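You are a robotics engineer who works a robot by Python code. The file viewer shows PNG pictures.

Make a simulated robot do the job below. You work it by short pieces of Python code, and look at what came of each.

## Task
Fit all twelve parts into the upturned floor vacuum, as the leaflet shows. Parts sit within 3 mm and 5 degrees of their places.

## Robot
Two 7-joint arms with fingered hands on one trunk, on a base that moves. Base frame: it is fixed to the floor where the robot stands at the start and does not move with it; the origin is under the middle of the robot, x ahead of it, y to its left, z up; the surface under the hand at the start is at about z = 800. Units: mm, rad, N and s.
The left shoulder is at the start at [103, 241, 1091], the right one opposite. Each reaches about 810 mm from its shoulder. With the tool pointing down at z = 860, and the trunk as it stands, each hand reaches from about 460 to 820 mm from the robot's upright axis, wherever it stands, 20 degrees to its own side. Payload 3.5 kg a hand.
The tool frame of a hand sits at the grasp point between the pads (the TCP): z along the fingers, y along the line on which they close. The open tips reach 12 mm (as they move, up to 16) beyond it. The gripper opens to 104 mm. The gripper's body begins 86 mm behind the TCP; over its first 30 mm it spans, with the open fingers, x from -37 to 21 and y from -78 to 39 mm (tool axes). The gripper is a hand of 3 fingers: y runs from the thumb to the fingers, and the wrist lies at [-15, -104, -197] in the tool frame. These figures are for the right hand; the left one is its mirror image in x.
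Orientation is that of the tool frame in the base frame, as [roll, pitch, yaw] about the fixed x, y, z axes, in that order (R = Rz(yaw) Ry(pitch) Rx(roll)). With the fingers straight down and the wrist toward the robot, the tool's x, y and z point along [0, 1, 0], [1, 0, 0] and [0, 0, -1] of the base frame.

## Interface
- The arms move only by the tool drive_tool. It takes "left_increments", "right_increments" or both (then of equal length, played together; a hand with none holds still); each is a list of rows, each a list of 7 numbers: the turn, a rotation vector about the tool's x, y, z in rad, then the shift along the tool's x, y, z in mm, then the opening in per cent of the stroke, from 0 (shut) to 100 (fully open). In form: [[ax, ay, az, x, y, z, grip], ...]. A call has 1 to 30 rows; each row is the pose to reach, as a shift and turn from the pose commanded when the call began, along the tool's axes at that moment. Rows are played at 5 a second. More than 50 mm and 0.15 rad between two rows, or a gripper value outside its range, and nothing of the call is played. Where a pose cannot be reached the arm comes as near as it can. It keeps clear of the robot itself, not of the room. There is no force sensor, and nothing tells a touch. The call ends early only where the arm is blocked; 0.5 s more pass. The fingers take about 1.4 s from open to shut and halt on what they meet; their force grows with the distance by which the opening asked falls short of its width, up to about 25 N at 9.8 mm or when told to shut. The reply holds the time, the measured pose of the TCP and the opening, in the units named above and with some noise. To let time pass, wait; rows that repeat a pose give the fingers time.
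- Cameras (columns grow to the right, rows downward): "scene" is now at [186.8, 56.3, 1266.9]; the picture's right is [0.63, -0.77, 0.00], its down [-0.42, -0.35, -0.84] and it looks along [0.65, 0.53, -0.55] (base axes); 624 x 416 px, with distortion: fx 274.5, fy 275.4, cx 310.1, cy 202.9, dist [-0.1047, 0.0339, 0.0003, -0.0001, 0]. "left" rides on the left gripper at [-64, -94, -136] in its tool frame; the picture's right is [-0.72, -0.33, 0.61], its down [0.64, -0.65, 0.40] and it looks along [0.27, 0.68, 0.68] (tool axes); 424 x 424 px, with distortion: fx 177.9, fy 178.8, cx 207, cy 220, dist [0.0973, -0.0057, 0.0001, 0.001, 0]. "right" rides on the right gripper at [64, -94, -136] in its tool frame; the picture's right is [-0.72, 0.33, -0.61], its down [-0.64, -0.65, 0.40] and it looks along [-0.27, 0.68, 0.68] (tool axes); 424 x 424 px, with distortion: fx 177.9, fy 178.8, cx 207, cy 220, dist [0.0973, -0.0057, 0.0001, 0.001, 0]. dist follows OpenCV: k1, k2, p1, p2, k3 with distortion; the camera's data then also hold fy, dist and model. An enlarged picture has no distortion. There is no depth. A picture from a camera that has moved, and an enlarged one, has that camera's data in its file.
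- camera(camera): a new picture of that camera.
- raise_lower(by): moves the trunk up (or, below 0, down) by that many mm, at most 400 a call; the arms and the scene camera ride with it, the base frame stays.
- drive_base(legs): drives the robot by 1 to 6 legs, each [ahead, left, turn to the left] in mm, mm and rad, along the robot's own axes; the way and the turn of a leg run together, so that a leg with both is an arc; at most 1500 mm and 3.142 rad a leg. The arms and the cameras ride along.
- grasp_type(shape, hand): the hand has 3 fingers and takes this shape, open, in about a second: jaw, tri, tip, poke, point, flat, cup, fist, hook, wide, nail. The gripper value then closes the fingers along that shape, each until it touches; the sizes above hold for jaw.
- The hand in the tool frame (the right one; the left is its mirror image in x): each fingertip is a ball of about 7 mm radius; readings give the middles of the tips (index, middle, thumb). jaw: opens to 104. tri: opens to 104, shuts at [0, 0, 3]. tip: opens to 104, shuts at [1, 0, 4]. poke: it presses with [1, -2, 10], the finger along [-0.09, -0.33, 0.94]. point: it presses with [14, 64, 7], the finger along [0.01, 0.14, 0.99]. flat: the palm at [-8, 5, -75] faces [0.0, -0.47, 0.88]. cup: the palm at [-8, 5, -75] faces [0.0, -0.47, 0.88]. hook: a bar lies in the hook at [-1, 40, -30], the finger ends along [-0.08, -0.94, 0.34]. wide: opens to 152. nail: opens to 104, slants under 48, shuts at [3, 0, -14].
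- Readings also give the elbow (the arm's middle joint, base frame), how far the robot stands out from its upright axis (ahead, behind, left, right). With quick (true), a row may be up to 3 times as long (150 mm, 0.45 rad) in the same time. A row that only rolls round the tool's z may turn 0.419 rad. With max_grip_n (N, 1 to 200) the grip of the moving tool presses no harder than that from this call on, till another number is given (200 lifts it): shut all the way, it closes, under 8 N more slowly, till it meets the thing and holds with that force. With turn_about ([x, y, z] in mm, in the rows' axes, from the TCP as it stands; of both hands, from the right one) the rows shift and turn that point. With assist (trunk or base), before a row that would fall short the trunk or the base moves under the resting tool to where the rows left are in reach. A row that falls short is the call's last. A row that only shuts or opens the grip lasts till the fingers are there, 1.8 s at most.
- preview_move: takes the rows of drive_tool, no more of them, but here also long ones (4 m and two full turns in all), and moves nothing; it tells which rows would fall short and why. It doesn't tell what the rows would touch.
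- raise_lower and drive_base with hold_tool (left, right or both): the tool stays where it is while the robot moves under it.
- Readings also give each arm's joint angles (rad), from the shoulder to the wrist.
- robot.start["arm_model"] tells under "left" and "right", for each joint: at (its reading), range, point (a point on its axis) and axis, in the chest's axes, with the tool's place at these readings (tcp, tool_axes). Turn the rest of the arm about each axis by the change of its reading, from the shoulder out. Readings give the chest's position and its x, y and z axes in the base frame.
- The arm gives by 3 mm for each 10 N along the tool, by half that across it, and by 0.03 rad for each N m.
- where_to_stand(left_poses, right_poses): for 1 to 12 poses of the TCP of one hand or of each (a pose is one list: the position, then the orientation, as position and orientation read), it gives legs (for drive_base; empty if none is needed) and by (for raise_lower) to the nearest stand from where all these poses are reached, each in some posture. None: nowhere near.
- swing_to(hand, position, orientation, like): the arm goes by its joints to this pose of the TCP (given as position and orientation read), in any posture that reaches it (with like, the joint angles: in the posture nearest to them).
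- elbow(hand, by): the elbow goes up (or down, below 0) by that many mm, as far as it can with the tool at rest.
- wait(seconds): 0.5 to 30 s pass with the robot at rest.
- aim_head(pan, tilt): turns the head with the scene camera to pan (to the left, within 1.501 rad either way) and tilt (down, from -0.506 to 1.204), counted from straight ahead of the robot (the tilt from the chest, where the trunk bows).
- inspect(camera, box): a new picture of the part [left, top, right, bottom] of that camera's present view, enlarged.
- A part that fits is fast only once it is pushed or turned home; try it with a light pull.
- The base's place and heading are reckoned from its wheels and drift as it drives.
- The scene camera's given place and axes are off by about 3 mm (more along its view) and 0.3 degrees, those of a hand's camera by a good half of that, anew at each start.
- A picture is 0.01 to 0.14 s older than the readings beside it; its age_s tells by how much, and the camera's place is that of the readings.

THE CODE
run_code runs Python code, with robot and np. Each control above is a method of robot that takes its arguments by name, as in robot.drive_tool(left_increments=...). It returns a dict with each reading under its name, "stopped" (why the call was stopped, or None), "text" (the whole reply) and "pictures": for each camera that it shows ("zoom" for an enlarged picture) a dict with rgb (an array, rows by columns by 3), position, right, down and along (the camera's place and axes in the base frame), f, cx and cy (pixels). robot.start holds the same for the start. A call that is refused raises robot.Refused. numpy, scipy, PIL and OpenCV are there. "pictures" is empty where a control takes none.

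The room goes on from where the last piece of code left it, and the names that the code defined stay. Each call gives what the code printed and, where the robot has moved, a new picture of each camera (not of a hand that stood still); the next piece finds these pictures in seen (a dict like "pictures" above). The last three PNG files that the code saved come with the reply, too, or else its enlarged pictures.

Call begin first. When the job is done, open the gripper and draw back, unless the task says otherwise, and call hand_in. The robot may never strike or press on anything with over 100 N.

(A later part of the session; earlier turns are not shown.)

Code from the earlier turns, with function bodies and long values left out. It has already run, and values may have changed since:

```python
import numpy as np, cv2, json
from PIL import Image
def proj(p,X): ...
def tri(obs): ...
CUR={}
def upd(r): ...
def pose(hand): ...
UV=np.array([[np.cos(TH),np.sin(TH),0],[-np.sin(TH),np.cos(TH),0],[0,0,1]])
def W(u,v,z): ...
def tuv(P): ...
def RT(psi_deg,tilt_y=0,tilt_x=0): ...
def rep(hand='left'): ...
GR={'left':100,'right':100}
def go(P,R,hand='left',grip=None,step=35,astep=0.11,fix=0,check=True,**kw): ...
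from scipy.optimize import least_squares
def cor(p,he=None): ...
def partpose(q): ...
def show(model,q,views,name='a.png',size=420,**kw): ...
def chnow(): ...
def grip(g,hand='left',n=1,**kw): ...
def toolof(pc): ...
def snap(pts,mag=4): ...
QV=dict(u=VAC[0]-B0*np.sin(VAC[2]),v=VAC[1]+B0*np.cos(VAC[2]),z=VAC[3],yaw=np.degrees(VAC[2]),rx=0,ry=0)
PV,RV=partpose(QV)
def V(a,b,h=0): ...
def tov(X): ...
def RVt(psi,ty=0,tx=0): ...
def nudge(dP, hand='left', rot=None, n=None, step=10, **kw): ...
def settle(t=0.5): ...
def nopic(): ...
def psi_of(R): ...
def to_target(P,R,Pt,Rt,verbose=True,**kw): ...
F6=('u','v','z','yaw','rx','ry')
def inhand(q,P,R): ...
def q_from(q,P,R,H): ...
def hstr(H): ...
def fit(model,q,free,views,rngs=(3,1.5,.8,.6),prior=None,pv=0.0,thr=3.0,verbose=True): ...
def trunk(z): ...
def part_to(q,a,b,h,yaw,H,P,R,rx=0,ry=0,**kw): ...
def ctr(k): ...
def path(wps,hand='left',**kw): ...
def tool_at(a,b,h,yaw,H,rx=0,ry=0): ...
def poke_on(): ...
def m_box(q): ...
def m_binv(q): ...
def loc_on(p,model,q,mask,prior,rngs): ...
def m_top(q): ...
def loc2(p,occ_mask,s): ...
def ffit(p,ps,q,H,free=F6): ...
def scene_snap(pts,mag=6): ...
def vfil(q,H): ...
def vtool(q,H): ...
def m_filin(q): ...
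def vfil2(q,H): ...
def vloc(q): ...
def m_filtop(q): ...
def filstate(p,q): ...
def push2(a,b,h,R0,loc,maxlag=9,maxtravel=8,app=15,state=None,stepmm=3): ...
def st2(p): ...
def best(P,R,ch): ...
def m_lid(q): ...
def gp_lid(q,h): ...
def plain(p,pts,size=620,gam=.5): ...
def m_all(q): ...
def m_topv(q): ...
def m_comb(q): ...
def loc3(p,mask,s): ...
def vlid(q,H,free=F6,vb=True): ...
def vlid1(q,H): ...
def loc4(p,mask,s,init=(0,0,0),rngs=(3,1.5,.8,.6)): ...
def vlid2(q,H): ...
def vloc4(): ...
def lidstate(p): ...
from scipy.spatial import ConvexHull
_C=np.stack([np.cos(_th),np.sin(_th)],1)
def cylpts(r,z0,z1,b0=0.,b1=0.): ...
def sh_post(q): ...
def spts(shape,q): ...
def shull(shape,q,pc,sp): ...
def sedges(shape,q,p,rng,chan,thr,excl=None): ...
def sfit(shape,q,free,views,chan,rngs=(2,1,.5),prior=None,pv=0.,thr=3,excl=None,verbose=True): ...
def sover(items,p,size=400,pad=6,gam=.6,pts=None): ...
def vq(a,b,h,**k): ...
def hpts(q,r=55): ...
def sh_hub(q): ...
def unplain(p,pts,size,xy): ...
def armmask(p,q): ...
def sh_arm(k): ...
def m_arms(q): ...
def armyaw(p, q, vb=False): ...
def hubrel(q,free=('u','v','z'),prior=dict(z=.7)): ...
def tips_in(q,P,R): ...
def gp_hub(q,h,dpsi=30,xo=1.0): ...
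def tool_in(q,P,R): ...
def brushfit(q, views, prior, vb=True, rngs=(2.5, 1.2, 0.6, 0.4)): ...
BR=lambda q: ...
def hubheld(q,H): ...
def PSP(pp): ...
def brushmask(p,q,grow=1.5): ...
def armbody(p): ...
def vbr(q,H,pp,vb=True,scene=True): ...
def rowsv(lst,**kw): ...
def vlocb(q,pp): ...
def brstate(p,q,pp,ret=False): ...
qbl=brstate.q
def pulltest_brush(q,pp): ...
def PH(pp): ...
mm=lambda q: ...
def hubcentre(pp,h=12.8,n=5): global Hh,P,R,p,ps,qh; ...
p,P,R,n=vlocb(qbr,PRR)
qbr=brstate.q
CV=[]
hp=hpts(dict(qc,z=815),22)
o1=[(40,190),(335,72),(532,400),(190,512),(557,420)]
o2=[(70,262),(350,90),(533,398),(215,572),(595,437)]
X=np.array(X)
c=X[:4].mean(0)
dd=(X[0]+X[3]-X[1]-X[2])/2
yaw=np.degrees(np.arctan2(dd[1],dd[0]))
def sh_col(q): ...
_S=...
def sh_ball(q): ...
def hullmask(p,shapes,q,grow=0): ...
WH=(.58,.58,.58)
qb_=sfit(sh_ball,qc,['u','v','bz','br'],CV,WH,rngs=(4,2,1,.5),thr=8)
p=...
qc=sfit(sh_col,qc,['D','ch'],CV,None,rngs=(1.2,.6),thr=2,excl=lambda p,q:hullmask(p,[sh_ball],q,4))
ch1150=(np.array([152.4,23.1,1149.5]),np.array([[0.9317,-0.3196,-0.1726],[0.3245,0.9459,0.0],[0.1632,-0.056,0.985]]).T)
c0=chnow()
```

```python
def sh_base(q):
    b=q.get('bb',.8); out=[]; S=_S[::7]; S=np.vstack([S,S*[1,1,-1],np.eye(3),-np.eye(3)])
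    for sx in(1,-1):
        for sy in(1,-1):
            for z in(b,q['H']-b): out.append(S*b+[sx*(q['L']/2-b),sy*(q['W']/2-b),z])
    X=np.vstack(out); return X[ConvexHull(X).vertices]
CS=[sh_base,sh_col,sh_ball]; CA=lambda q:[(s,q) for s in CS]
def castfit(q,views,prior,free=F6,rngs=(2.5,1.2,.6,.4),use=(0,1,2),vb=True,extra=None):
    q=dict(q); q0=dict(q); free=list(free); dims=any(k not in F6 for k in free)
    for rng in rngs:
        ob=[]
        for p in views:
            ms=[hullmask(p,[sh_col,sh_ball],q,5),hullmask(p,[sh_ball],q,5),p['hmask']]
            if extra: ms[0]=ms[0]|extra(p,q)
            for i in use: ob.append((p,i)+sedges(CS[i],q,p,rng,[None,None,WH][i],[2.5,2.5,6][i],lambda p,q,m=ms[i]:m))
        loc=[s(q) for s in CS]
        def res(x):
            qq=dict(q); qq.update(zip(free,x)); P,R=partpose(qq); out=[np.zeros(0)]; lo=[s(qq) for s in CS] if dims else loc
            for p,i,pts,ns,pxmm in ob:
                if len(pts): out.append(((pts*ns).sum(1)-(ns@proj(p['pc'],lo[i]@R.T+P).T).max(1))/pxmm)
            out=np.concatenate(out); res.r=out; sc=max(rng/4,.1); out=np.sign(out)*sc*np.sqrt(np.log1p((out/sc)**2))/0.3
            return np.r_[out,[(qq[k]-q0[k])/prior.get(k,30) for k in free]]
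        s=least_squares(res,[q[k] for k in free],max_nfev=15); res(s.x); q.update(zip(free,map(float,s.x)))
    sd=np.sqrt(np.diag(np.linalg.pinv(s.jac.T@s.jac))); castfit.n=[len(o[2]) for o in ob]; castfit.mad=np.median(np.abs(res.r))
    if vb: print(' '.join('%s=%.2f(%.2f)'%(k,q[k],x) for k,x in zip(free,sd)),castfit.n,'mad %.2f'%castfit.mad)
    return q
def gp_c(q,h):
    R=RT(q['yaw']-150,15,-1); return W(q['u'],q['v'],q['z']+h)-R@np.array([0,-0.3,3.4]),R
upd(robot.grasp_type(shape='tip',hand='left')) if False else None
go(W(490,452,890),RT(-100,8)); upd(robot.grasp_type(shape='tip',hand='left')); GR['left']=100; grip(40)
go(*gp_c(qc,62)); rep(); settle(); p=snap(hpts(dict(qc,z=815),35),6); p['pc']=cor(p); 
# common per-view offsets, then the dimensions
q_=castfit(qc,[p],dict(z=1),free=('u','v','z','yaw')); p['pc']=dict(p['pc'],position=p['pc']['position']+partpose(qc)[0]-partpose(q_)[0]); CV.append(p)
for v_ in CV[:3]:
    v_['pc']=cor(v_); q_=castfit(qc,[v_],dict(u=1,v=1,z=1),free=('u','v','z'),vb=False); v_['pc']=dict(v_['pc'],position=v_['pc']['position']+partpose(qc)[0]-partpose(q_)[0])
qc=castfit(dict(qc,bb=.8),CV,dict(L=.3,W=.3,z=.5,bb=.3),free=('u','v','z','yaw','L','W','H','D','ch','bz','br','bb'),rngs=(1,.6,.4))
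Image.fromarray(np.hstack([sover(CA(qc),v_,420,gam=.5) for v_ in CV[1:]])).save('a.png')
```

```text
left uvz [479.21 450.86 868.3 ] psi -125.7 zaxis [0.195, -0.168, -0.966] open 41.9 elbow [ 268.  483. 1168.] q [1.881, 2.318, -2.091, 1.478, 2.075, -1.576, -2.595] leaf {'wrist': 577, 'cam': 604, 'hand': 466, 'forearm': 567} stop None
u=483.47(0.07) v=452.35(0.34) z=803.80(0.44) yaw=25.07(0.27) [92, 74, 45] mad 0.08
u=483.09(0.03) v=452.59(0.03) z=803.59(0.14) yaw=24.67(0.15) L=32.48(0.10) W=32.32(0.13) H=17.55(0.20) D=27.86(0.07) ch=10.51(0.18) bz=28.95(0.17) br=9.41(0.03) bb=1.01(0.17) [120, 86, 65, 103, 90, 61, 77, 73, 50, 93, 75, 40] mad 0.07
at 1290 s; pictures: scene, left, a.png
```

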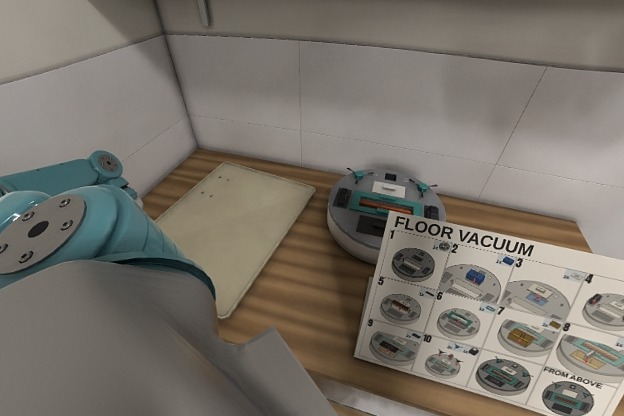

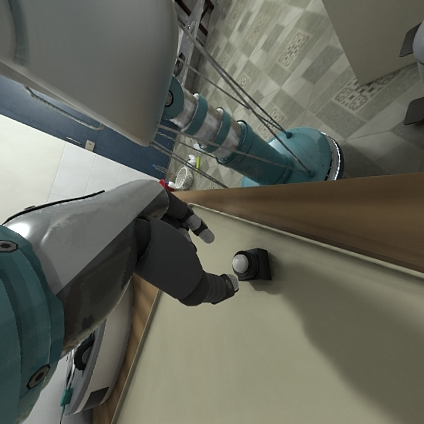

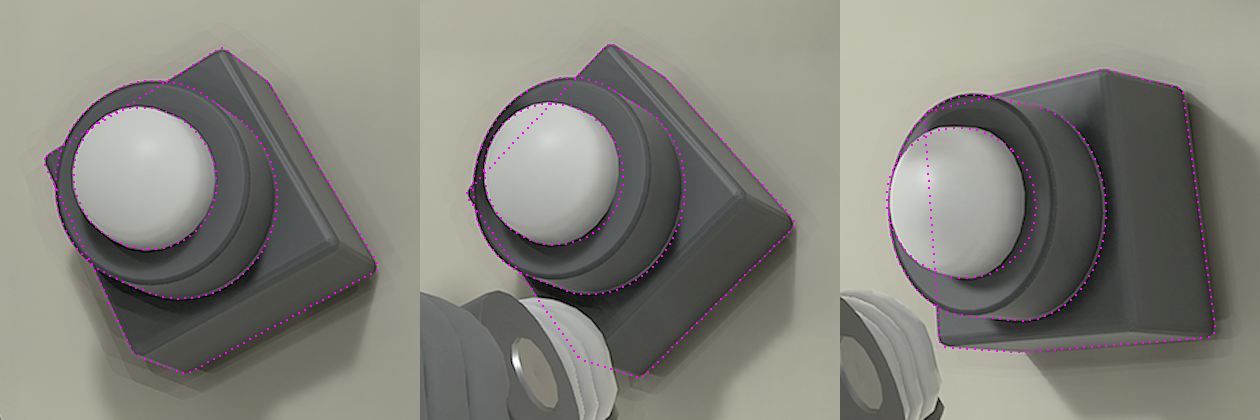

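```python
def sh_ball(q):
    X=_S*q['br']+[0,0,q['bz']]; zt=q['H']+q['ch']; r=np.sqrt(max(q['br']**2-(q['bz']-zt)**2,1))
    return np.vstack([X[X[:,2]>zt],np.c_[_C*r,np.full(len(_C),zt)]])
CS[2]=sh_ball
qc=castfit(qc,CV,dict(L=.3,W=.3,z=.5,bb=.3),free=('u','v','z','yaw','L','W','H','D','ch','bz','br','bb'),rngs=(.8,.4))
def cpts(q,r=26): P,R=partpose(q); return np.array([P+[a,b,h] for a in(-r,r) for b in(-r,r) for h in(0,38)])
def crel(q):
    settle(); p=snap(cpts(q),6); p['pc']=cor(p); q2=castfit(q,[p],dict(z=.7,yaw=1),free=('u','v','z','yaw'),rngs=(3,1.5,.7,.4)); P,R=toolof(p['pc']); return p,q2,P,R
hg=qc['H']+7.2
for hh in(45,33,hg):
    if hh==45: p,qc,P,R=crel(qc)
    to_target(P,R,*gp_c(qc,hh),step=4,verbose=False); p,qc,P,R=crel(qc); print(tips_in(qc,P,R)[[0,2]].round(1).tolist(),R.T@(partpose(qc)[0]+[0,0,hg]-P))
for i in range(4):
    t=R.T@(partpose(qc)[0]+[0,0,hg]-P)
    if abs(t[0])<.7 and abs(t[1]+0.3)<1 and abs(t[2]-3.4)<.6: break
    to_target(P,R,*gp_c(qc,hg),step=2,verbose=False); p,qc,P,R=crel(qc); print(tips_in(qc,P,R)[[0,2]].round(1).tolist(),R.T@(partpose(qc)[0]+[0,0,hg]-P))
rep()
grip(0,max_grip_n=5); settle(1.0); print(CUR['left_opening'],CUR['left_fingertips'])
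p,qc,P,R=crel(qc); Hc=inhand(qc,P,R); print(hstr(Hc),tips_in(qc,P,R)[[0,2]].round(1).tolist())
Image.fromarray(sover(CA(qc),p,620,gam=.5,pad=12)).save('a.png')
```

```text
u=483.12(0.03) v=452.56(0.03) z=803.46(0.14) yaw=24.64(0.15) L=32.52(0.09) W=32.39(0.12) H=17.71(0.20) D=27.95(0.07) ch=10.25(0.16) bz=28.74(0.18) br=9.50(0.03) bb=1.18(0.17) [121, 79, 65, 103, 90, 60, 77, 72, 59, 93, 73, 58] mad 0.07
u=483.44(0.05) v=452.47(0.21) z=803.61(0.29) yaw=24.70(0.18) [93, 73, 58] mad 0.05
u=482.46(0.05) v=453.02(0.24) z=803.92(0.30) yaw=24.53(0.19) [82, 60, 57] mad 0.04
[[-24.1, -14.9, 44.5], [24.9, 13.9, 45.4]] [-6.08 -0.95 22.64]
u=482.76(0.05) v=452.84(0.30) z=803.91(0.33) yaw=24.48(0.23) [71, 50, 50] mad 0.03
[[-24.1, -12.9, 33.3], [24.9, 15.8, 34.5]] [-1.37  0.28 12.4 ]
u=482.88(0.07) v=451.03(0.45) z=803.96(0.46) yaw=24.51(0.31) [67, 42, 31] mad 0.04
[[-24.4, -13.6, 24.5], [24.6, 15.1, 24.9]] [ 0.47 -0.24  3.43]
left uvz [482.59 453.06 831.9 ] psi -125.8 zaxis [0.195, -0.169, -0.966] open 41.9 elbow [ 280.  478. 1150.] q [1.974, 2.285, -2.232, 1.382, 2.056, -1.525, -2.66] leaf {'wrist': 577, 'cam': 604, 'hand': 469, 'forearm': 560} stop None
21.0 [[-0.2, 17.3, 3.6], [9.1, -2.8, -54.8], [0.3, -22.4, 2.7]]
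u=483.46(0.10) v=452.84(0.55) z=803.71(0.55) yaw=25.02(0.39) [69, 31, 19] mad 0.11
[-5.87 -1.86 28.01] [-166.29   -6.05  -61.32] [[-16.6, -8.4, 25.5], [18.2, 10.8, 25.5]]
at 1298 s; pictures: scene, left, a.png
```

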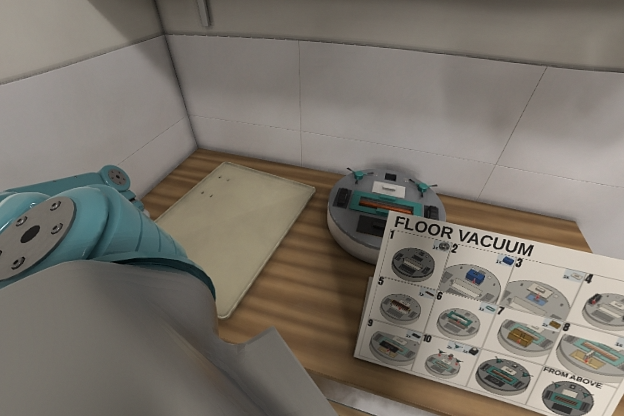

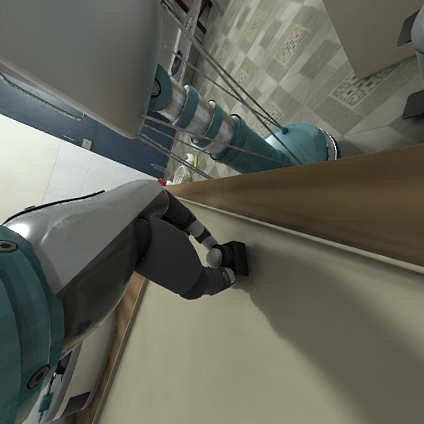

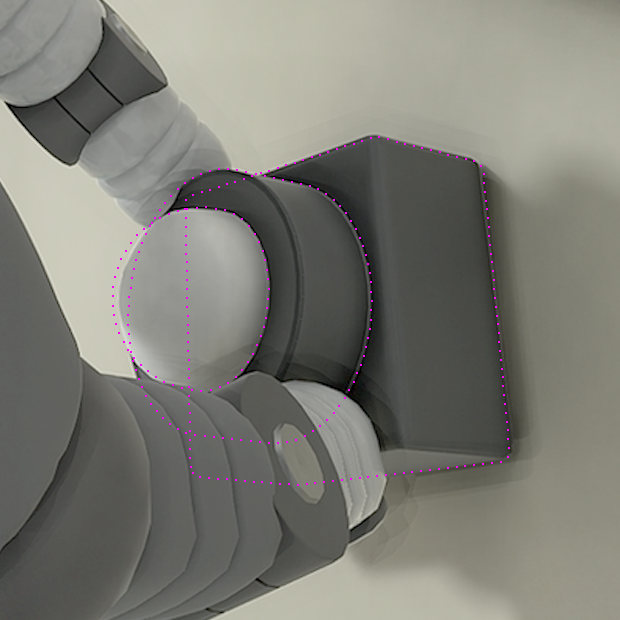

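```python
def cheld(q,H):
    settle(); q0=q_from(q,*pose('left'),H); p=snap(cpts(q0),6); p['pc']=cor(p); P,R=toolof(p['pc'])
    q=castfit(q_from(q,P,R,H),[p],dict(u=1,v=1,z=1,yaw=3,rx=4,ry=4)); H=inhand(q,P,R); print('  ',CUR['t'],hstr(H),CUR['left_opening'],CUR['left_fingertips']); return p,q,H
nudge([0,0,8],step=2); p,qc,Hc=cheld(qc,Hc)
for i in range(2): upd(robot.wait(seconds=2.5)); p,qc,Hc=cheld(qc,Hc)
Image.fromarray(sover(CA(qc),p,620,gam=.5,pad=12)).save('a.png')
```

```text
u=484.16(0.11) v=453.86(0.50) z=811.13(0.62) yaw=26.44(0.37) rx=-0.25(0.56) ry=0.11(0.32) [68, 31, 18] mad 0.03
   1299.7 [-6.12 -1.87 28.18] [-166.53   -5.87  -62.67] 20.7 [[-0.2, 17.3, 3.6], [8.5, -3.2, -54.2], [0.3, -22.4, 2.7]]
u=484.41(0.12) v=453.87(0.48) z=811.03(0.61) yaw=27.21(0.37) rx=-0.31(0.59) ry=-0.23(0.33) [68, 31, 18] mad 0.04
   1302.7 [-6.02 -2.   28.21] [-166.53   -5.36  -63.36] 20.7 [[-0.2, 17.3, 3.6], [8.5, -3.2, -54.2], [0.3, -22.4, 2.7]]
u=484.05(0.10) v=453.98(0.47) z=810.96(0.62) yaw=27.89(0.36) rx=-0.13(0.62) ry=0.11(0.36) [68, 29, 16] mad 0.04
   1305.7 [-6.39 -1.88 28.19] [-166.27   -5.53  -64.09] 20.9 [[-0.2, 17.3, 3.6], [8.5, -3.2, -54.2], [-1.6, -21.9, 2.1]]
at 1306 s; pictures: scene, left, a.png
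```

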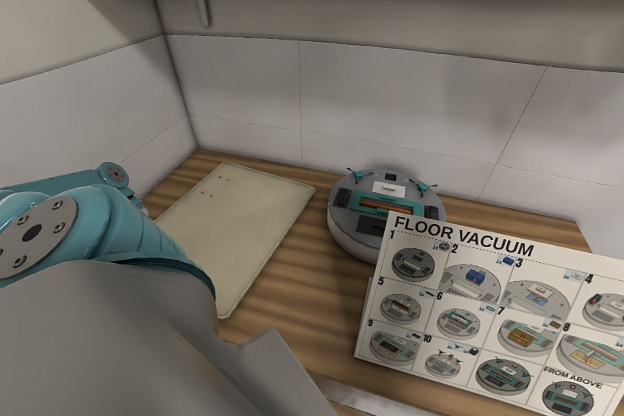

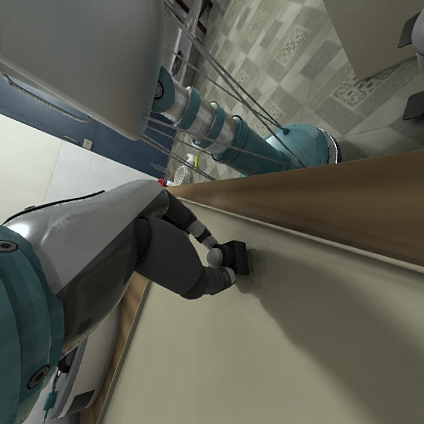

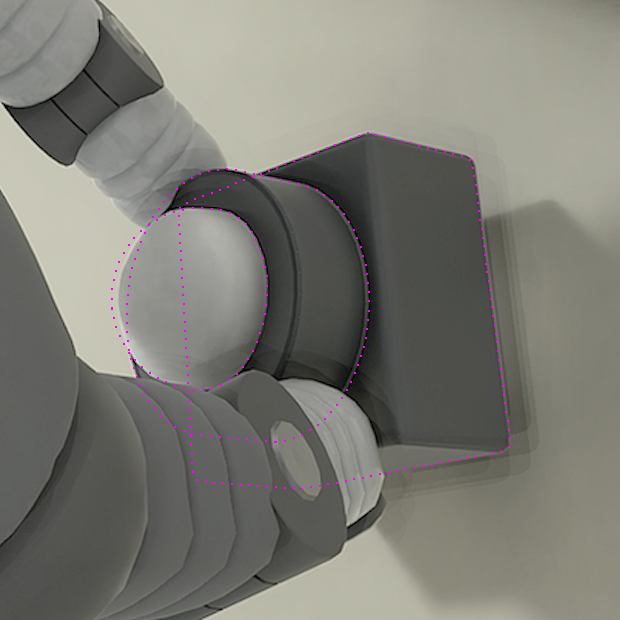

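```python
for i in range(3): upd(robot.wait(seconds=2.5)); p,qc,Hc=cheld(qc,Hc)
nopic()
```

```text
u=484.15(0.12) v=454.04(0.46) z=811.03(0.61) yaw=28.37(0.39) rx=-0.25(0.64) ry=-0.10(0.36) [68, 29, 17] mad 0.05
   1308.7 [-6.33 -1.98 28.13] [-166.35   -5.21  -64.51] 20.9 [[-0.2, 17.3, 3.6], [8.5, -3.2, -54.2], [-1.6, -21.9, 2.1]]
u=484.15(0.11) v=454.07(0.48) z=811.01(0.64) yaw=28.54(0.39) rx=-0.15(0.66) ry=-0.08(0.37) [68, 29, 17] mad 0.05
   1311.7 [-6.35 -2.01 28.14] [-166.24   -5.2   -64.68] 20.9 [[-0.2, 17.3, 3.6], [8.5, -3.2, -54.2], [-1.6, -21.9, 2.1]]
u=485.04(0.12) v=453.81(0.54) z=811.11(0.61) yaw=28.54(0.53) rx=-0.46(0.43) ry=-1.20(0.39) [60, 29, 17] mad 0.08
   1314.7 [-5.47 -2.3  28.26] [-166.57   -4.1   -64.41] 20.7 [[-0.2, 17.3, 3.6], [8.5, -3.2, -54.2], [-0.3, -21.9, 2.7]]
at 1315 s; pictures: scene, n.png
```

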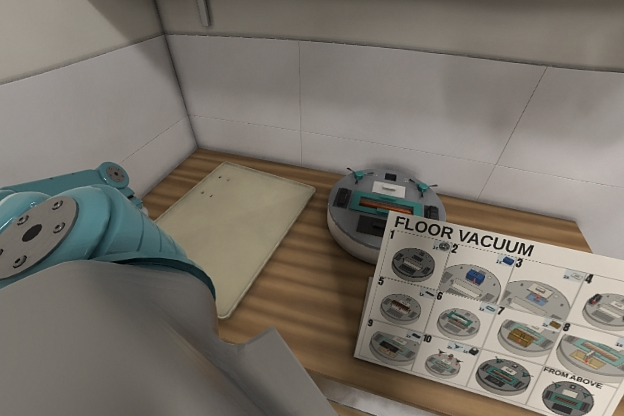

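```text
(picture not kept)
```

```python
P0,R0=pose('left')
path([(P0+[0,0,40],R0,10),(W(540,420,900),RT(-105,15,-1),18),(W(640,340,925),RT(-80,15,-1),20),(W(740,260,945),RT(-64,15,-1),22)]); rep()
p,qc,Hc=cheld(qc,Hc); trunk(1145); p,qc,Hc=cheld(qc,Hc)
cc=ctr('cast'); print(cc); Pt,Rt=tool_at(*cc,14,90,Hc); print(psi_of(Rt),Rt[:,2]@UV.T,best(Pt,Rt,chnow())[0],best(Pt-[0,0,31],Rt,chnow())[0])
Image.fromarray(sover(CA(qc),p,500,gam=.5,pad=12)).save('a.png')
```

```text
left uvz [741.23 260.29 946.8 ] psi -64.7 zaxis [0.242, 0.095, -0.966] open 20.8 elbow [ 416.  456. 1213.] q [1.709, 1.803, -1.843, 1.754, 1.787, -0.653, -0.82] leaf {'wrist': 373, 'cam': 321, 'hand': 334, 'forearm': 373} stop None
u=740.92(0.44) v=262.92(0.25) z=918.45(0.52) yaw=90.54(0.44) rx=0.28(0.49) ry=-1.84(0.46) [65, 27, 20] mad 0.14
   1320.0 [-6.13 -2.09 28.63] [-165.63   -3.77  -65.29] 20.8 [[-0.2, 17.3, 3.6], [8.5, -3.2, -54.2], [-0.6, -22.7, 2.8]]
chest [153.8, 22.3, 1146.1] None
u=741.00(0.46) v=263.78(0.22) z=917.22(0.53) yaw=91.35(0.67) rx=0.46(0.80) ry=-1.08(0.42) [68, 30, 25] mad 0.17
   1322.3 [-6.13 -1.77 29.07] [-165.46   -4.39  -65.64] 20.7 [[-0.2, 17.3, 3.6], [8.5, -3.2, -54.2], [-0.3, -21.0, 3.2]]
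(117.12934254387392, -0.010864720927619587)
-64.87020584068185 [ 0.25  0.08 -0.97] (np.float64(0.7), [1.3, 0.44, -0.03, 0.73, 0.59, -1.25, -0.95], [590.0, 132.0, 1049.0]) (np.float64(0.66), [1.26, 0.43, -0.02, 0.69, 0.6, -1.18, -0.98], [587.0, 132.0, 1039.0])
at 1322 s; pictures: scene, right, left, a.png
```

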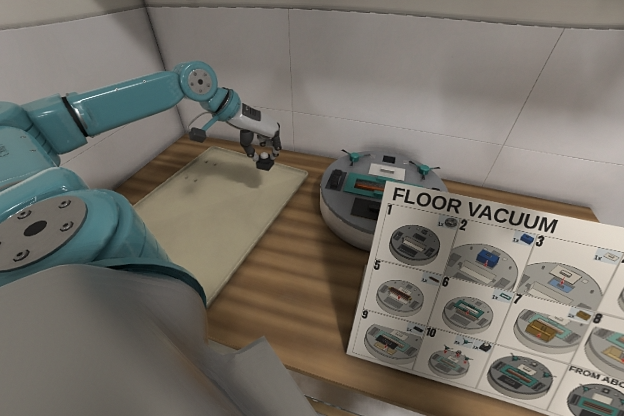

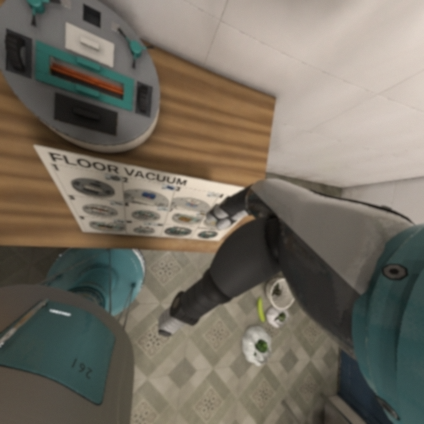

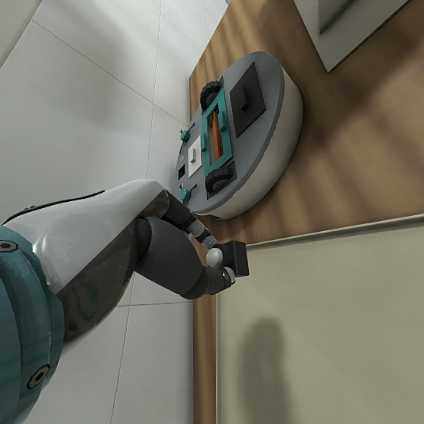

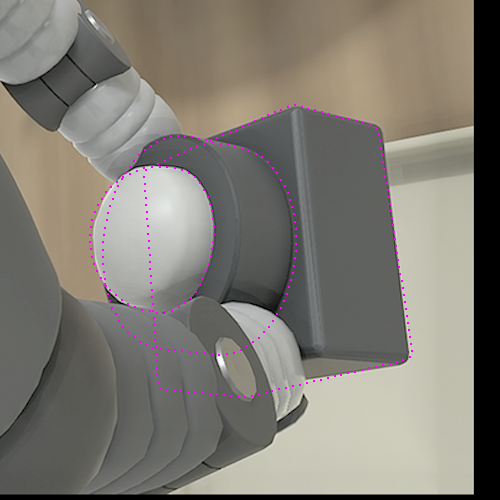

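```python
path([(V(20,170,72),Rt,22),(V(85,70,70),Rt,20),(Pt+[0,0,22],Rt,18),(Pt,Rt,6)]); rep()
PC_=np.array([V(a,b,0) for a in(-20,140) for b in(-100,90)]+[V(117+a,b,55) for a in(-25,25) for b in(-25,25)])
PSC=np.array([V(a,b,h) for a,h in((-20,0),(140,55)) for b in(-70,90)])
def cmask(p,q,g):
    m=hullmask(p,CS,q,g)
    for qq in(qbl,qbr): m|=brushmask(p,qq)
    return m
def vcast(q,H,vb=True,free=F6,use=(0,1,2),extra=None):
    settle(); p=snap(PC_,5); p['pc']=cor(p); q0=q_from(q,*toolof(p['pc']),H); a=loc4(p,cmask(p,q0,6),1.5,(.3,.2,.6)); P,R=toolof(p['pc']); q0=q_from(q,P,R,H)
    ps=scene_snap(PSC); hm=ps['hmask']; ps['hmask']=armbody(ps); m=cmask(ps,q0,12); ps['hmask']=hm; b=loc4(ps,m,3,vbr.init,rngs=(4,2,1,.6)); vbr.init=tuple(b[0])
    q2=castfit(q0,[p,ps],dict(u=1,v=1,z=1,yaw=3,rx=3,ry=3),free=free,vb=False,use=use,extra=extra); H2=inhand(q2,P,R)
    if vb: print('   loc',a,b,castfit.n,'mad %.2f'%castfit.mad)
    print('caster',tov(partpose(q2)[0]),'yaw %.1f rx %.1f ry %.1f'%(q2['yaw']-QV['yaw'],q2['rx'],q2['ry']),'| tcp',tov(P),'H',hstr(H2),CUR['left_opening']); return p,ps,q2,H2,P,R
p,ps,qc,Hc,P,R=vcast(qc,Hc)
Image.fromarray(np.hstack([sover(CA(qc),p,620,gam=.5,pad=14),sover(CA(qc),ps,620,gam=.5,pad=14)])).save('a.png')
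```

```text
left uvz [934.38 -20.71 916.2 ] psi -65.0 zaxis [0.25, 0.083, -0.965] open 20.7 elbow [ 608.  192. 1125.] q [1.693, 0.752, -1.597, 0.744, 1.803, -0.799, -0.733] leaf {'wrist': 289, 'cam': 232, 'hand': 289, 'forearm': 204} stop None
   loc (array([0.7, 0.3, 1.3]), 425, np.float64(0.11)) (array([ 4.2,  4.9, -3.6]), 389, np.float64(0.13)) [62, 24, 25, 67, 26, 44] mad 0.13
caster [115.1    1.97  14.24] yaw 90.0 rx 0.6 ry -0.8 | tcp [114.47  -0.01  43.78] H [-6.38 -2.55 28.81] [-164.73   -3.78  -65.6 ] 20.7
at 1328 s; pictures: scene, left, a.png
```

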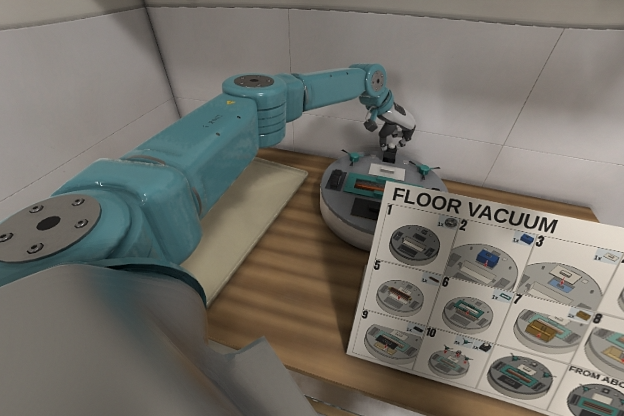

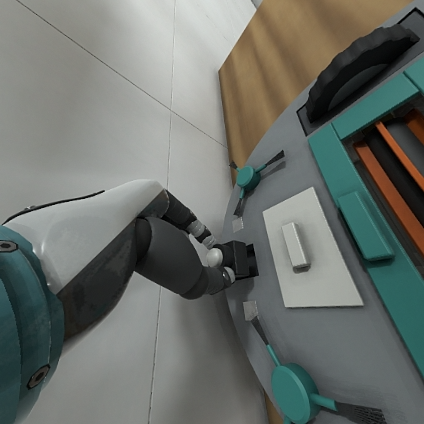

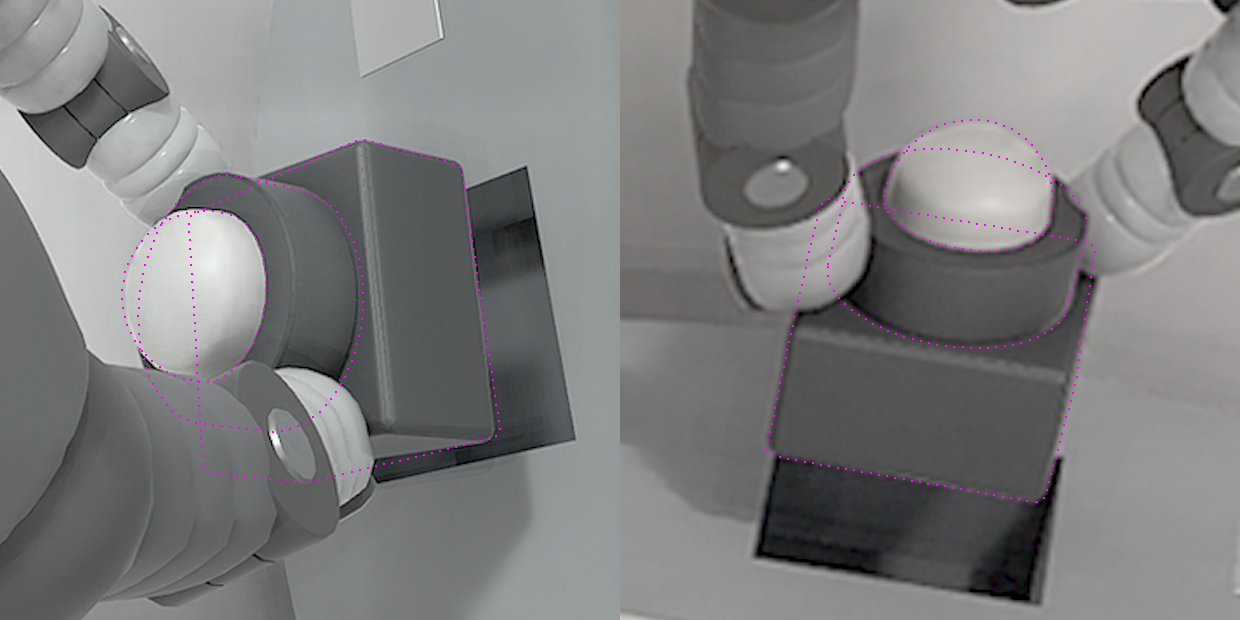

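```python
def boxfit(q,views,skip=(),vb=True):
    for v_ in views: v_['mask']=hullmask(v_,[sh_col,sh_ball],q,5); v_['avoid']=None
    q2=fit(m_box,dict(q,inner=True,sp=1.0,bev=1.1,skip=skip),F6,views,rngs=(1.2,.7,.5),prior=dict(u=1,v=1,z=1,yaw=2,rx=1.5,ry=1.5),thr=2.5,verbose=False)
    for v_ in views: v_['mask']=v_['hmask']
    if vb: print('   box ',tov(partpose(q2)[0]),'yaw %.1f rx %.1f ry %.1f'%(q2['yaw']-QV['yaw'],q2['rx'],q2['ry']),fit.n,'%.2f'%fit.mad)
    return dict(q,**{k:q2[k] for k in F6})
def avgq(a,b): return dict(a,**{k:(a[k]+b[k])/2 for k in F6})
qc=avgq(qc,boxfit(qc,[p,ps])); Hc=inhand(qc,P,R)
for i in range(6):
    e=np.r_[cc,2.5]-tov(partpose(qc)[0]); ey=qc['yaw']-QV['yaw']-90
    if i and np.abs(e[:2]).max()<.4 and abs(ey)<.7: break
    if abs(ey)>.7 or max(abs(qc['rx']),abs(qc['ry']))>1.2 or i==0: part_to(qc,*cc,2.5 if i else 5,90,Hc,P,R,step=3,verbose=False)
    else: nudge(RV@(e*[.75,.75,.8]),step=3)
    p,ps,qc,Hc,P,R=vcast(qc,Hc,vb=False); qc=avgq(qc,boxfit(qc,[p,ps])); Hc=inhand(qc,P,R)
Image.fromarray(np.hstack([sover(CA(qc),p,620,gam=.5,pad=10),sover(CA(qc),ps,620,gam=.5,pad=10)])).save('a.png')
```

```text
box  [115.14   1.31  13.56] yaw 87.6 rx 3.4 ry -0.2 211 0.09
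caster [118.44  -0.75   5.76] yaw 89.1 rx -1.6 ry 0.7 | tcp [116.66  -2.01  35.29] H [-6.4  -2.14 28.83] [-165.09   -5.09  -63.69] 20.7
   box  [117.89  -1.07   5.59] yaw 87.7 rx 1.3 ry 1.2 177 0.06
caster [117.29  -0.21   3.7 ] yaw 89.7 rx -1.8 ry 0.1 | tcp [115.76  -1.83  32.87] H [-6.6  -2.1  28.43] [-165.33   -5.58  -63.11] 20.7
   box  [116.93  -0.44   3.41] yaw 88.6 rx 0.9 ry 0.6 185 0.07
caster [116.34   0.32   1.99] yaw 91.1 rx 0.3 ry -0.6 | tcp [115.51  -1.58  31.78] H [-7.03 -2.35 28.93] [-163.77   -5.16  -63.36] 20.7
   box  [116.32   0.03   2.29] yaw 89.7 rx 1.7 ry 0.0 201 0.09
caster [118.2   -0.53   2.3 ] yaw 89.9 rx -1.1 ry 0.0 | tcp [116.87  -2.15  31.63] H [-6.61 -1.84 28.59] [-165.32   -6.14  -62.38] 20.7
   box  [117.65  -0.56   2.24] yaw 89.4 rx 1.5 ry 0.2 184 0.07
caster [118.25  -0.51   2.37] yaw 89.9 rx -1.2 ry -0.1 | tcp [116.88  -2.15  31.68] H [-6.57 -1.85 28.59] [-165.39   -6.04  -62.39] 20.7
   box  [117.63  -0.55   2.39] yaw 89.4 rx 1.4 ry 0.2 184 0.07
caster [117.06   0.14   2.28] yaw 90.0 rx -1.2 ry 0.1 | tcp [115.65  -1.38  31.64] H [-6.59 -1.73 28.64] [-165.42   -6.17  -62.46] 20.7
   box  [116.42   0.3    2.34] yaw 89.8 rx 1.4 ry -0.1 205 0.10
at 1334 s; pictures: scene, left, a.png
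```

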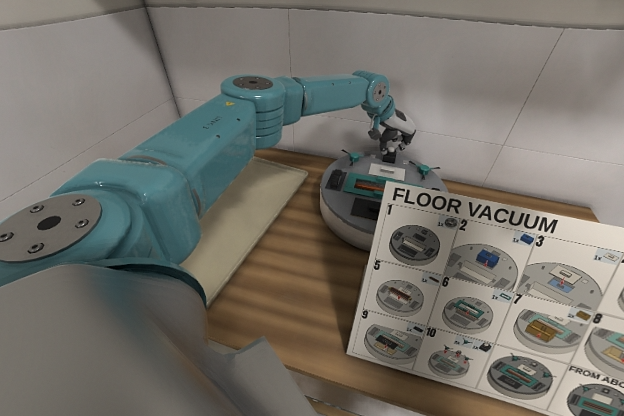

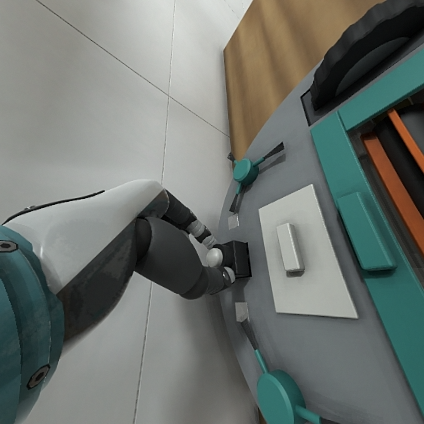

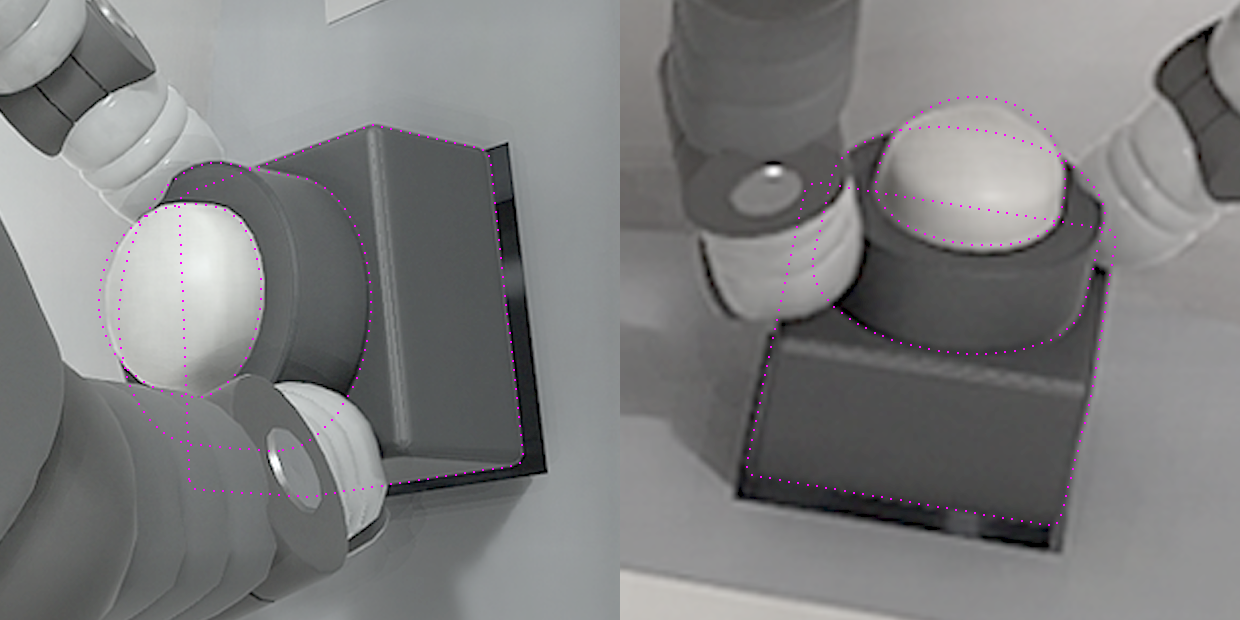

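```python
def below(p,q):
    m=np.zeros(p['rgb'].shape[:2],np.uint8); X=np.array([V(cc[0]+a,cc[1]+b,h) for a in(-19,19) for b in(-19,19) for h in(-20,1.5)])
    cv2.fillConvexPoly(m,cv2.convexHull(proj(p['pc'],X).astype(np.int32)),1); return m>0
for i in range(6):
    h=tov(partpose(qc)[0])[2]; dz=min(5.0,tov(P)[2]-13.2)
    if dz<0.8: break
    e=(np.array(cc)-tov(partpose(qc)[0])[:2])*.6; z0=P[2]
    nudge(RV@np.r_[e,-dz],step=1.5); p,ps,qc,Hc,P,R=vcast(qc,Hc,vb=False,extra=below); print('  dz %.1f hand sank %.1f caster sank %.1f'%(dz,z0-P[2],h-tov(partpose(qc)[0])[2]))
    if h-tov(partpose(qc)[0])[2]<dz-1.8 or max(abs(qc['rx']),abs(qc['ry']))>5: break
rep(); Image.fromarray(np.hstack([sover(CA(qc),p,620,gam=.5,pad=10),sover(CA(qc),ps,620,gam=.5,pad=10)])).save('a.png')
```

```text
caster [117.07   1.21  -2.17] yaw 91.4 rx 0.8 ry -0.1 | tcp [116.11  -0.43  27.85] H [-7.13 -2.11 29.15] [-163.18   -5.56  -63.83] 20.7
  dz 5.0 hand sank 3.8 caster sank 4.5
caster [117.56   0.25  -8.25] yaw 91.8 rx 1.4 ry -0.6 | tcp [116.68  -1.64  22.08] H [-7.19 -2.36 29.45] [-162.51   -5.03  -64.08] 20.7
  dz 5.0 hand sank 5.8 caster sank 6.1
caster [116.6    0.9  -12.36] yaw 91.6 rx 0.4 ry -1.7 | tcp [115.36  -1.55  17.8 ] H [-6.54 -2.69 29.46] [-163.59   -3.92  -63.54] 20.7
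  dz 5.0 hand sank 4.3 caster sank 4.1
caster [116.78   1.03 -16.67] yaw 91.5 rx 0.7 ry -1.8 | tcp [115.15  -1.66  13.39] H [-6.12 -2.72 29.46] [-163.2    -3.85  -63.41] 20.7
  dz 4.6 hand sank 4.4 caster sank 4.3
left uvz [935.03 -21.4  885.3 ] psi -61.6 zaxis [0.272, 0.107, -0.956] open 20.7 elbow [ 604.  194. 1118.] q [1.648, 0.757, -1.634, 0.801, 1.705, -0.691, -0.586] leaf {'wrist': 275, 'cam': 233, 'hand': 275, 'forearm': 197} stop None
at 1340 s; pictures: scene, left, a.png
```

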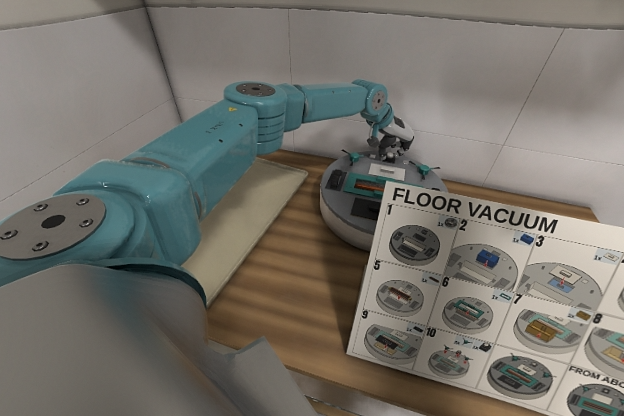

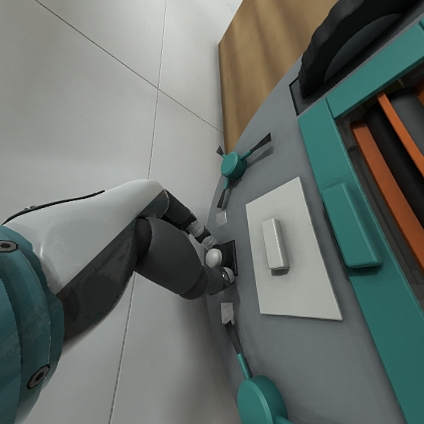

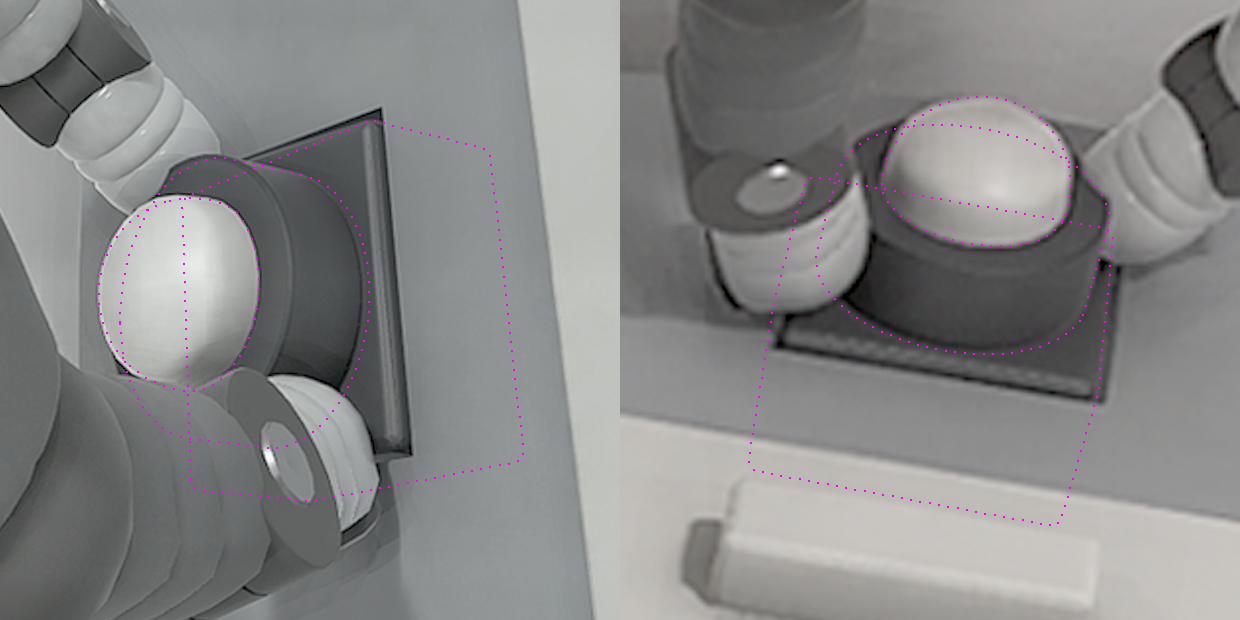

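```python
grip(31,max_grip_n=200); grip(37); nudge([0,0,35],step=5); go(V(80,10,80),RVt(-50,0,-10)); go(V(80,10,80),RVt(-45,0,-22)); poke_on(); rep()
qcs=dict(qc,**vq(*cc,-17.5)); qcs['yaw']=90+QV['yaw']
def vlocc():
    settle(); p=snap(PC_,5); p['pc']=cor(p); m=hullmask(p,[sh_col,sh_ball],qcs,8)
    for qq in(qbl,qbr): m|=brushmask(p,qq)
    a=loc4(p,m,1.5,(.3,.2,.3)); P,R=toolof(p['pc']); return p,P,R,a[1]
def cstate(p):
    ps=scene_snap(PSC); hm=ps['hmask']; ps['hmask']=armbody(ps); m=hullmask(ps,[sh_col,sh_ball],qcs,12)|brushmask(ps,qbl)|brushmask(ps,qbr); ps['hmask']=hm; loc4(ps,m,3,vbr.init,rngs=(4,2,1,.6)); cstate.ps=ps
    q2=castfit(qcs,[p,ps],dict(u=1,v=1,z=2),free=('u','v','z'),vb=False,use=(1,2)); cstate.q=q2
    return 'caster %s %s'%(tov(partpose(q2)[0]),castfit.n)
p,P,R,n=vlocc(); print(cstate(p)); pb4=(p,cstate.ps); top=tov(partpose(cstate.q)[0])+[0,0,qc['bz']+qc['br']]; print(top)
p=push2(top[0]+.4,top[1],top[2]-0.7,RVt(-45,0,-22),vlocc,maxlag=8.5,state=cstate); rep()
go(V(80,10,80),RVt(-45,0,-22)); p,P,R,n=vlocc(); print(cstate(p))
cp_=np.array([V(cc[0]+a,cc[1]+b,h) for a in(-18,18) for b in(-18,18) for h in(0,20)])
Image.fromarray(np.vstack([np.hstack([plain(pb4[0],cp_,500),plain(pb4[1],cp_,500)]),np.hstack([plain(p,cp_,500),plain(cstate.ps,cp_,500)])])).save('a.png')
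```

```text
left uvz [899.41  -9.02 951.9 ] psi -44.6 zaxis [0.271, -0.259, -0.927] open 0.1 elbow [ 578.  300. 1138.] q [1.724, 1.122, -1.702, 1.349, 1.497, -0.391, 0.103] leaf {'wrist': 250, 'cam': 186, 'hand': 250, 'forearm': 242} stop None
caster [117.79  -0.12 -18.76] [66, 58, 58, 56]
[117.79  -0.12  19.47]
over 3 sink 1.14 lag 1.86 tip [118.02   0.75  24.69] n 379 caster [117.93   0.37 -18.34] [60, 37, 59, 41]
over 6 sink 1.76 lag 4.24 tip [118.     0.17  24.09] n 386 caster [117.5   -0.11 -18.08] [60, 36, 60, 41]
over 9 sink 2.00 lag 7.00 tip [118.14  -0.08  23.85] n 382 caster [117.5   -0.11 -18.06] [60, 34, 61, 41]
over 12 sink 2.18 lag 9.82 tip [117.89  -0.49  22.48] n 380 caster [117.5   -0.13 -18.11] [61, 34, 60, 39]
left uvz [937.41 -17.89 917.3 ] psi -44.7 zaxis [0.263, -0.26, -0.929] open 0.1 elbow [ 591.  258. 1108.] q [1.553, 0.962, -1.539, 1.028, 1.813, -0.394, -0.316] leaf {'wrist': 278, 'cam': 227, 'hand': 278, 'forearm': 239} stop None
caster [117.91  -0.15 -18.49] [65, 58, 61, 56]
at 1361 s; pictures: scene, left, a.png
```

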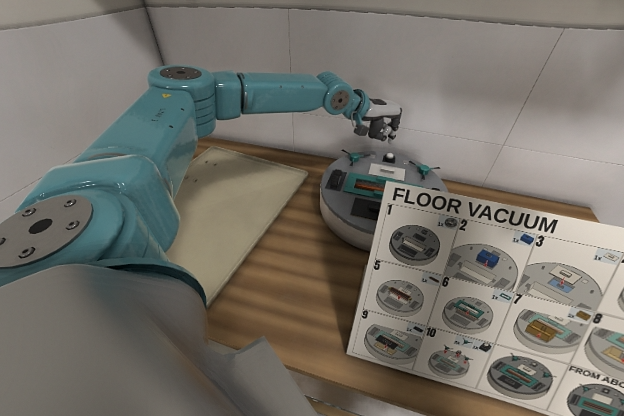

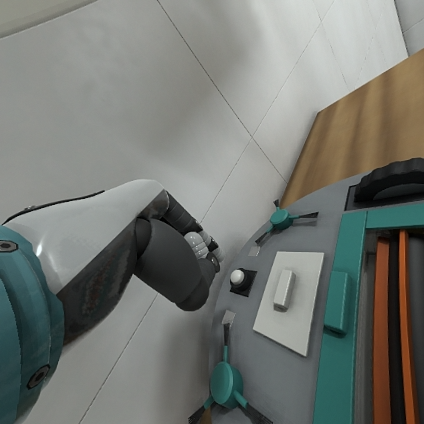

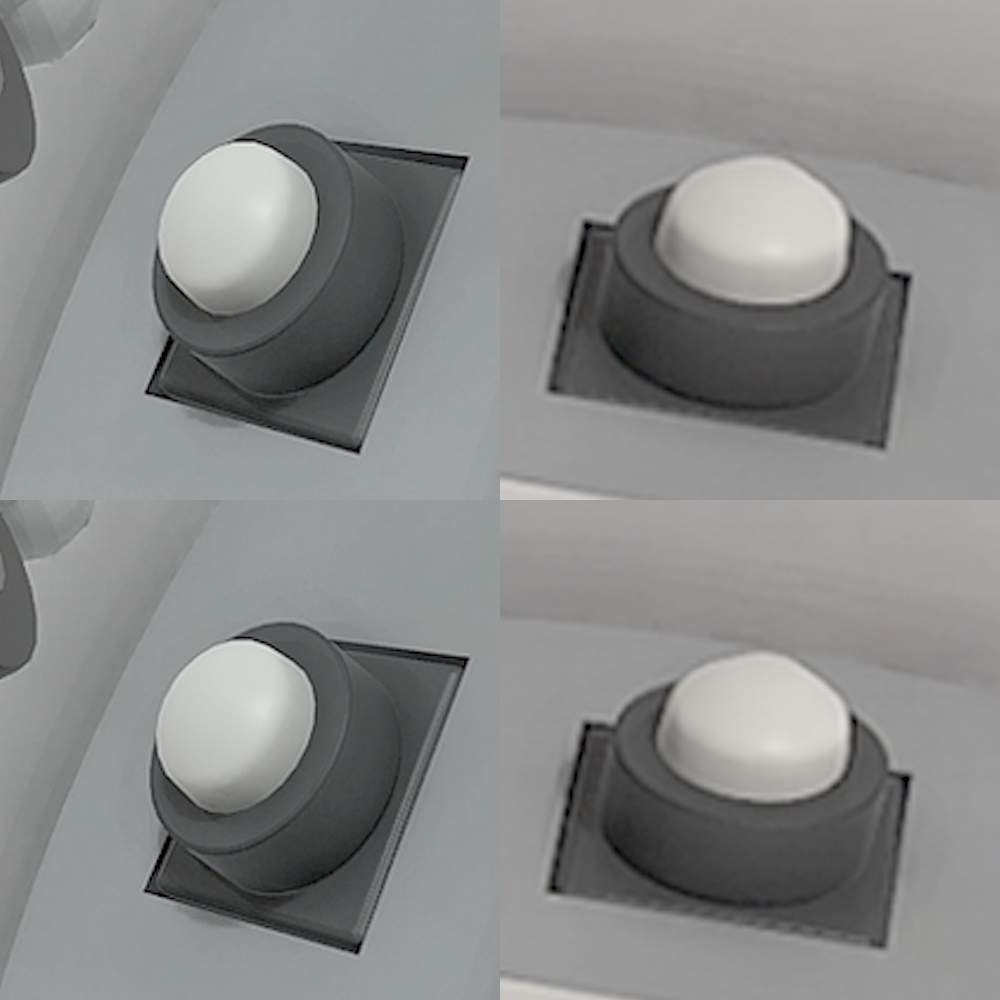

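```python
upd(robot.grasp_type(shape='tip',hand='left')); GR['left']=100; grip(38,max_grip_n=200)
qcs.update({k:cstate.q[k] for k in'uvz'}); Pt,Rt=gp_c(qcs,26.8); go(Pt+[0,0,32],Rt); p,P,R,n=vlocc(); to_target(P,R,Pt+[0,0,10],Rt,step=5,verbose=False)
p,P,R,n=vlocc(); to_target(P,R,Pt+[0,0,0.8],Rt,step=3,verbose=False)
grip(0,max_grip_n=3); settle(1.0); pa,P,R,n=vlocc(); print(tov(P),cstate(pa),CUR['left_opening']); psa=cstate.ps
nudge([0,0,4],step=1.3); p,P,R,n=vlocc(); print(tov(P),cstate(p),CUR['left_opening'])
Image.fromarray(np.hstack([plain(psa,cp_,500),plain(cstate.ps,cp_,500)])).save('a.png')
grip(38,max_grip_n=200); nudge([0,0,40],step=6); rep()
```

```text
[116.89  -1.42  13.03] caster [118.31  -0.18 -18.85] [31, 23, 24, 41] 21.2
[117.34  -0.77  17.19] caster [118.25  -0.2  -18.8 ] [39, 31, 31, 40] 20.8
left uvz [938.49 -20.04 929.2 ] psi -59.9 zaxis [0.234, 0.116, -0.965] open 42.0 elbow [ 605.  188. 1143.] q [1.773, 0.74, -1.73, 0.761, 1.791, -0.78, -0.574] leaf {'wrist': 288, 'cam': 230, 'hand': 288, 'forearm': 204} stop None
at 1377 s; pictures: scene, left, a.png
```

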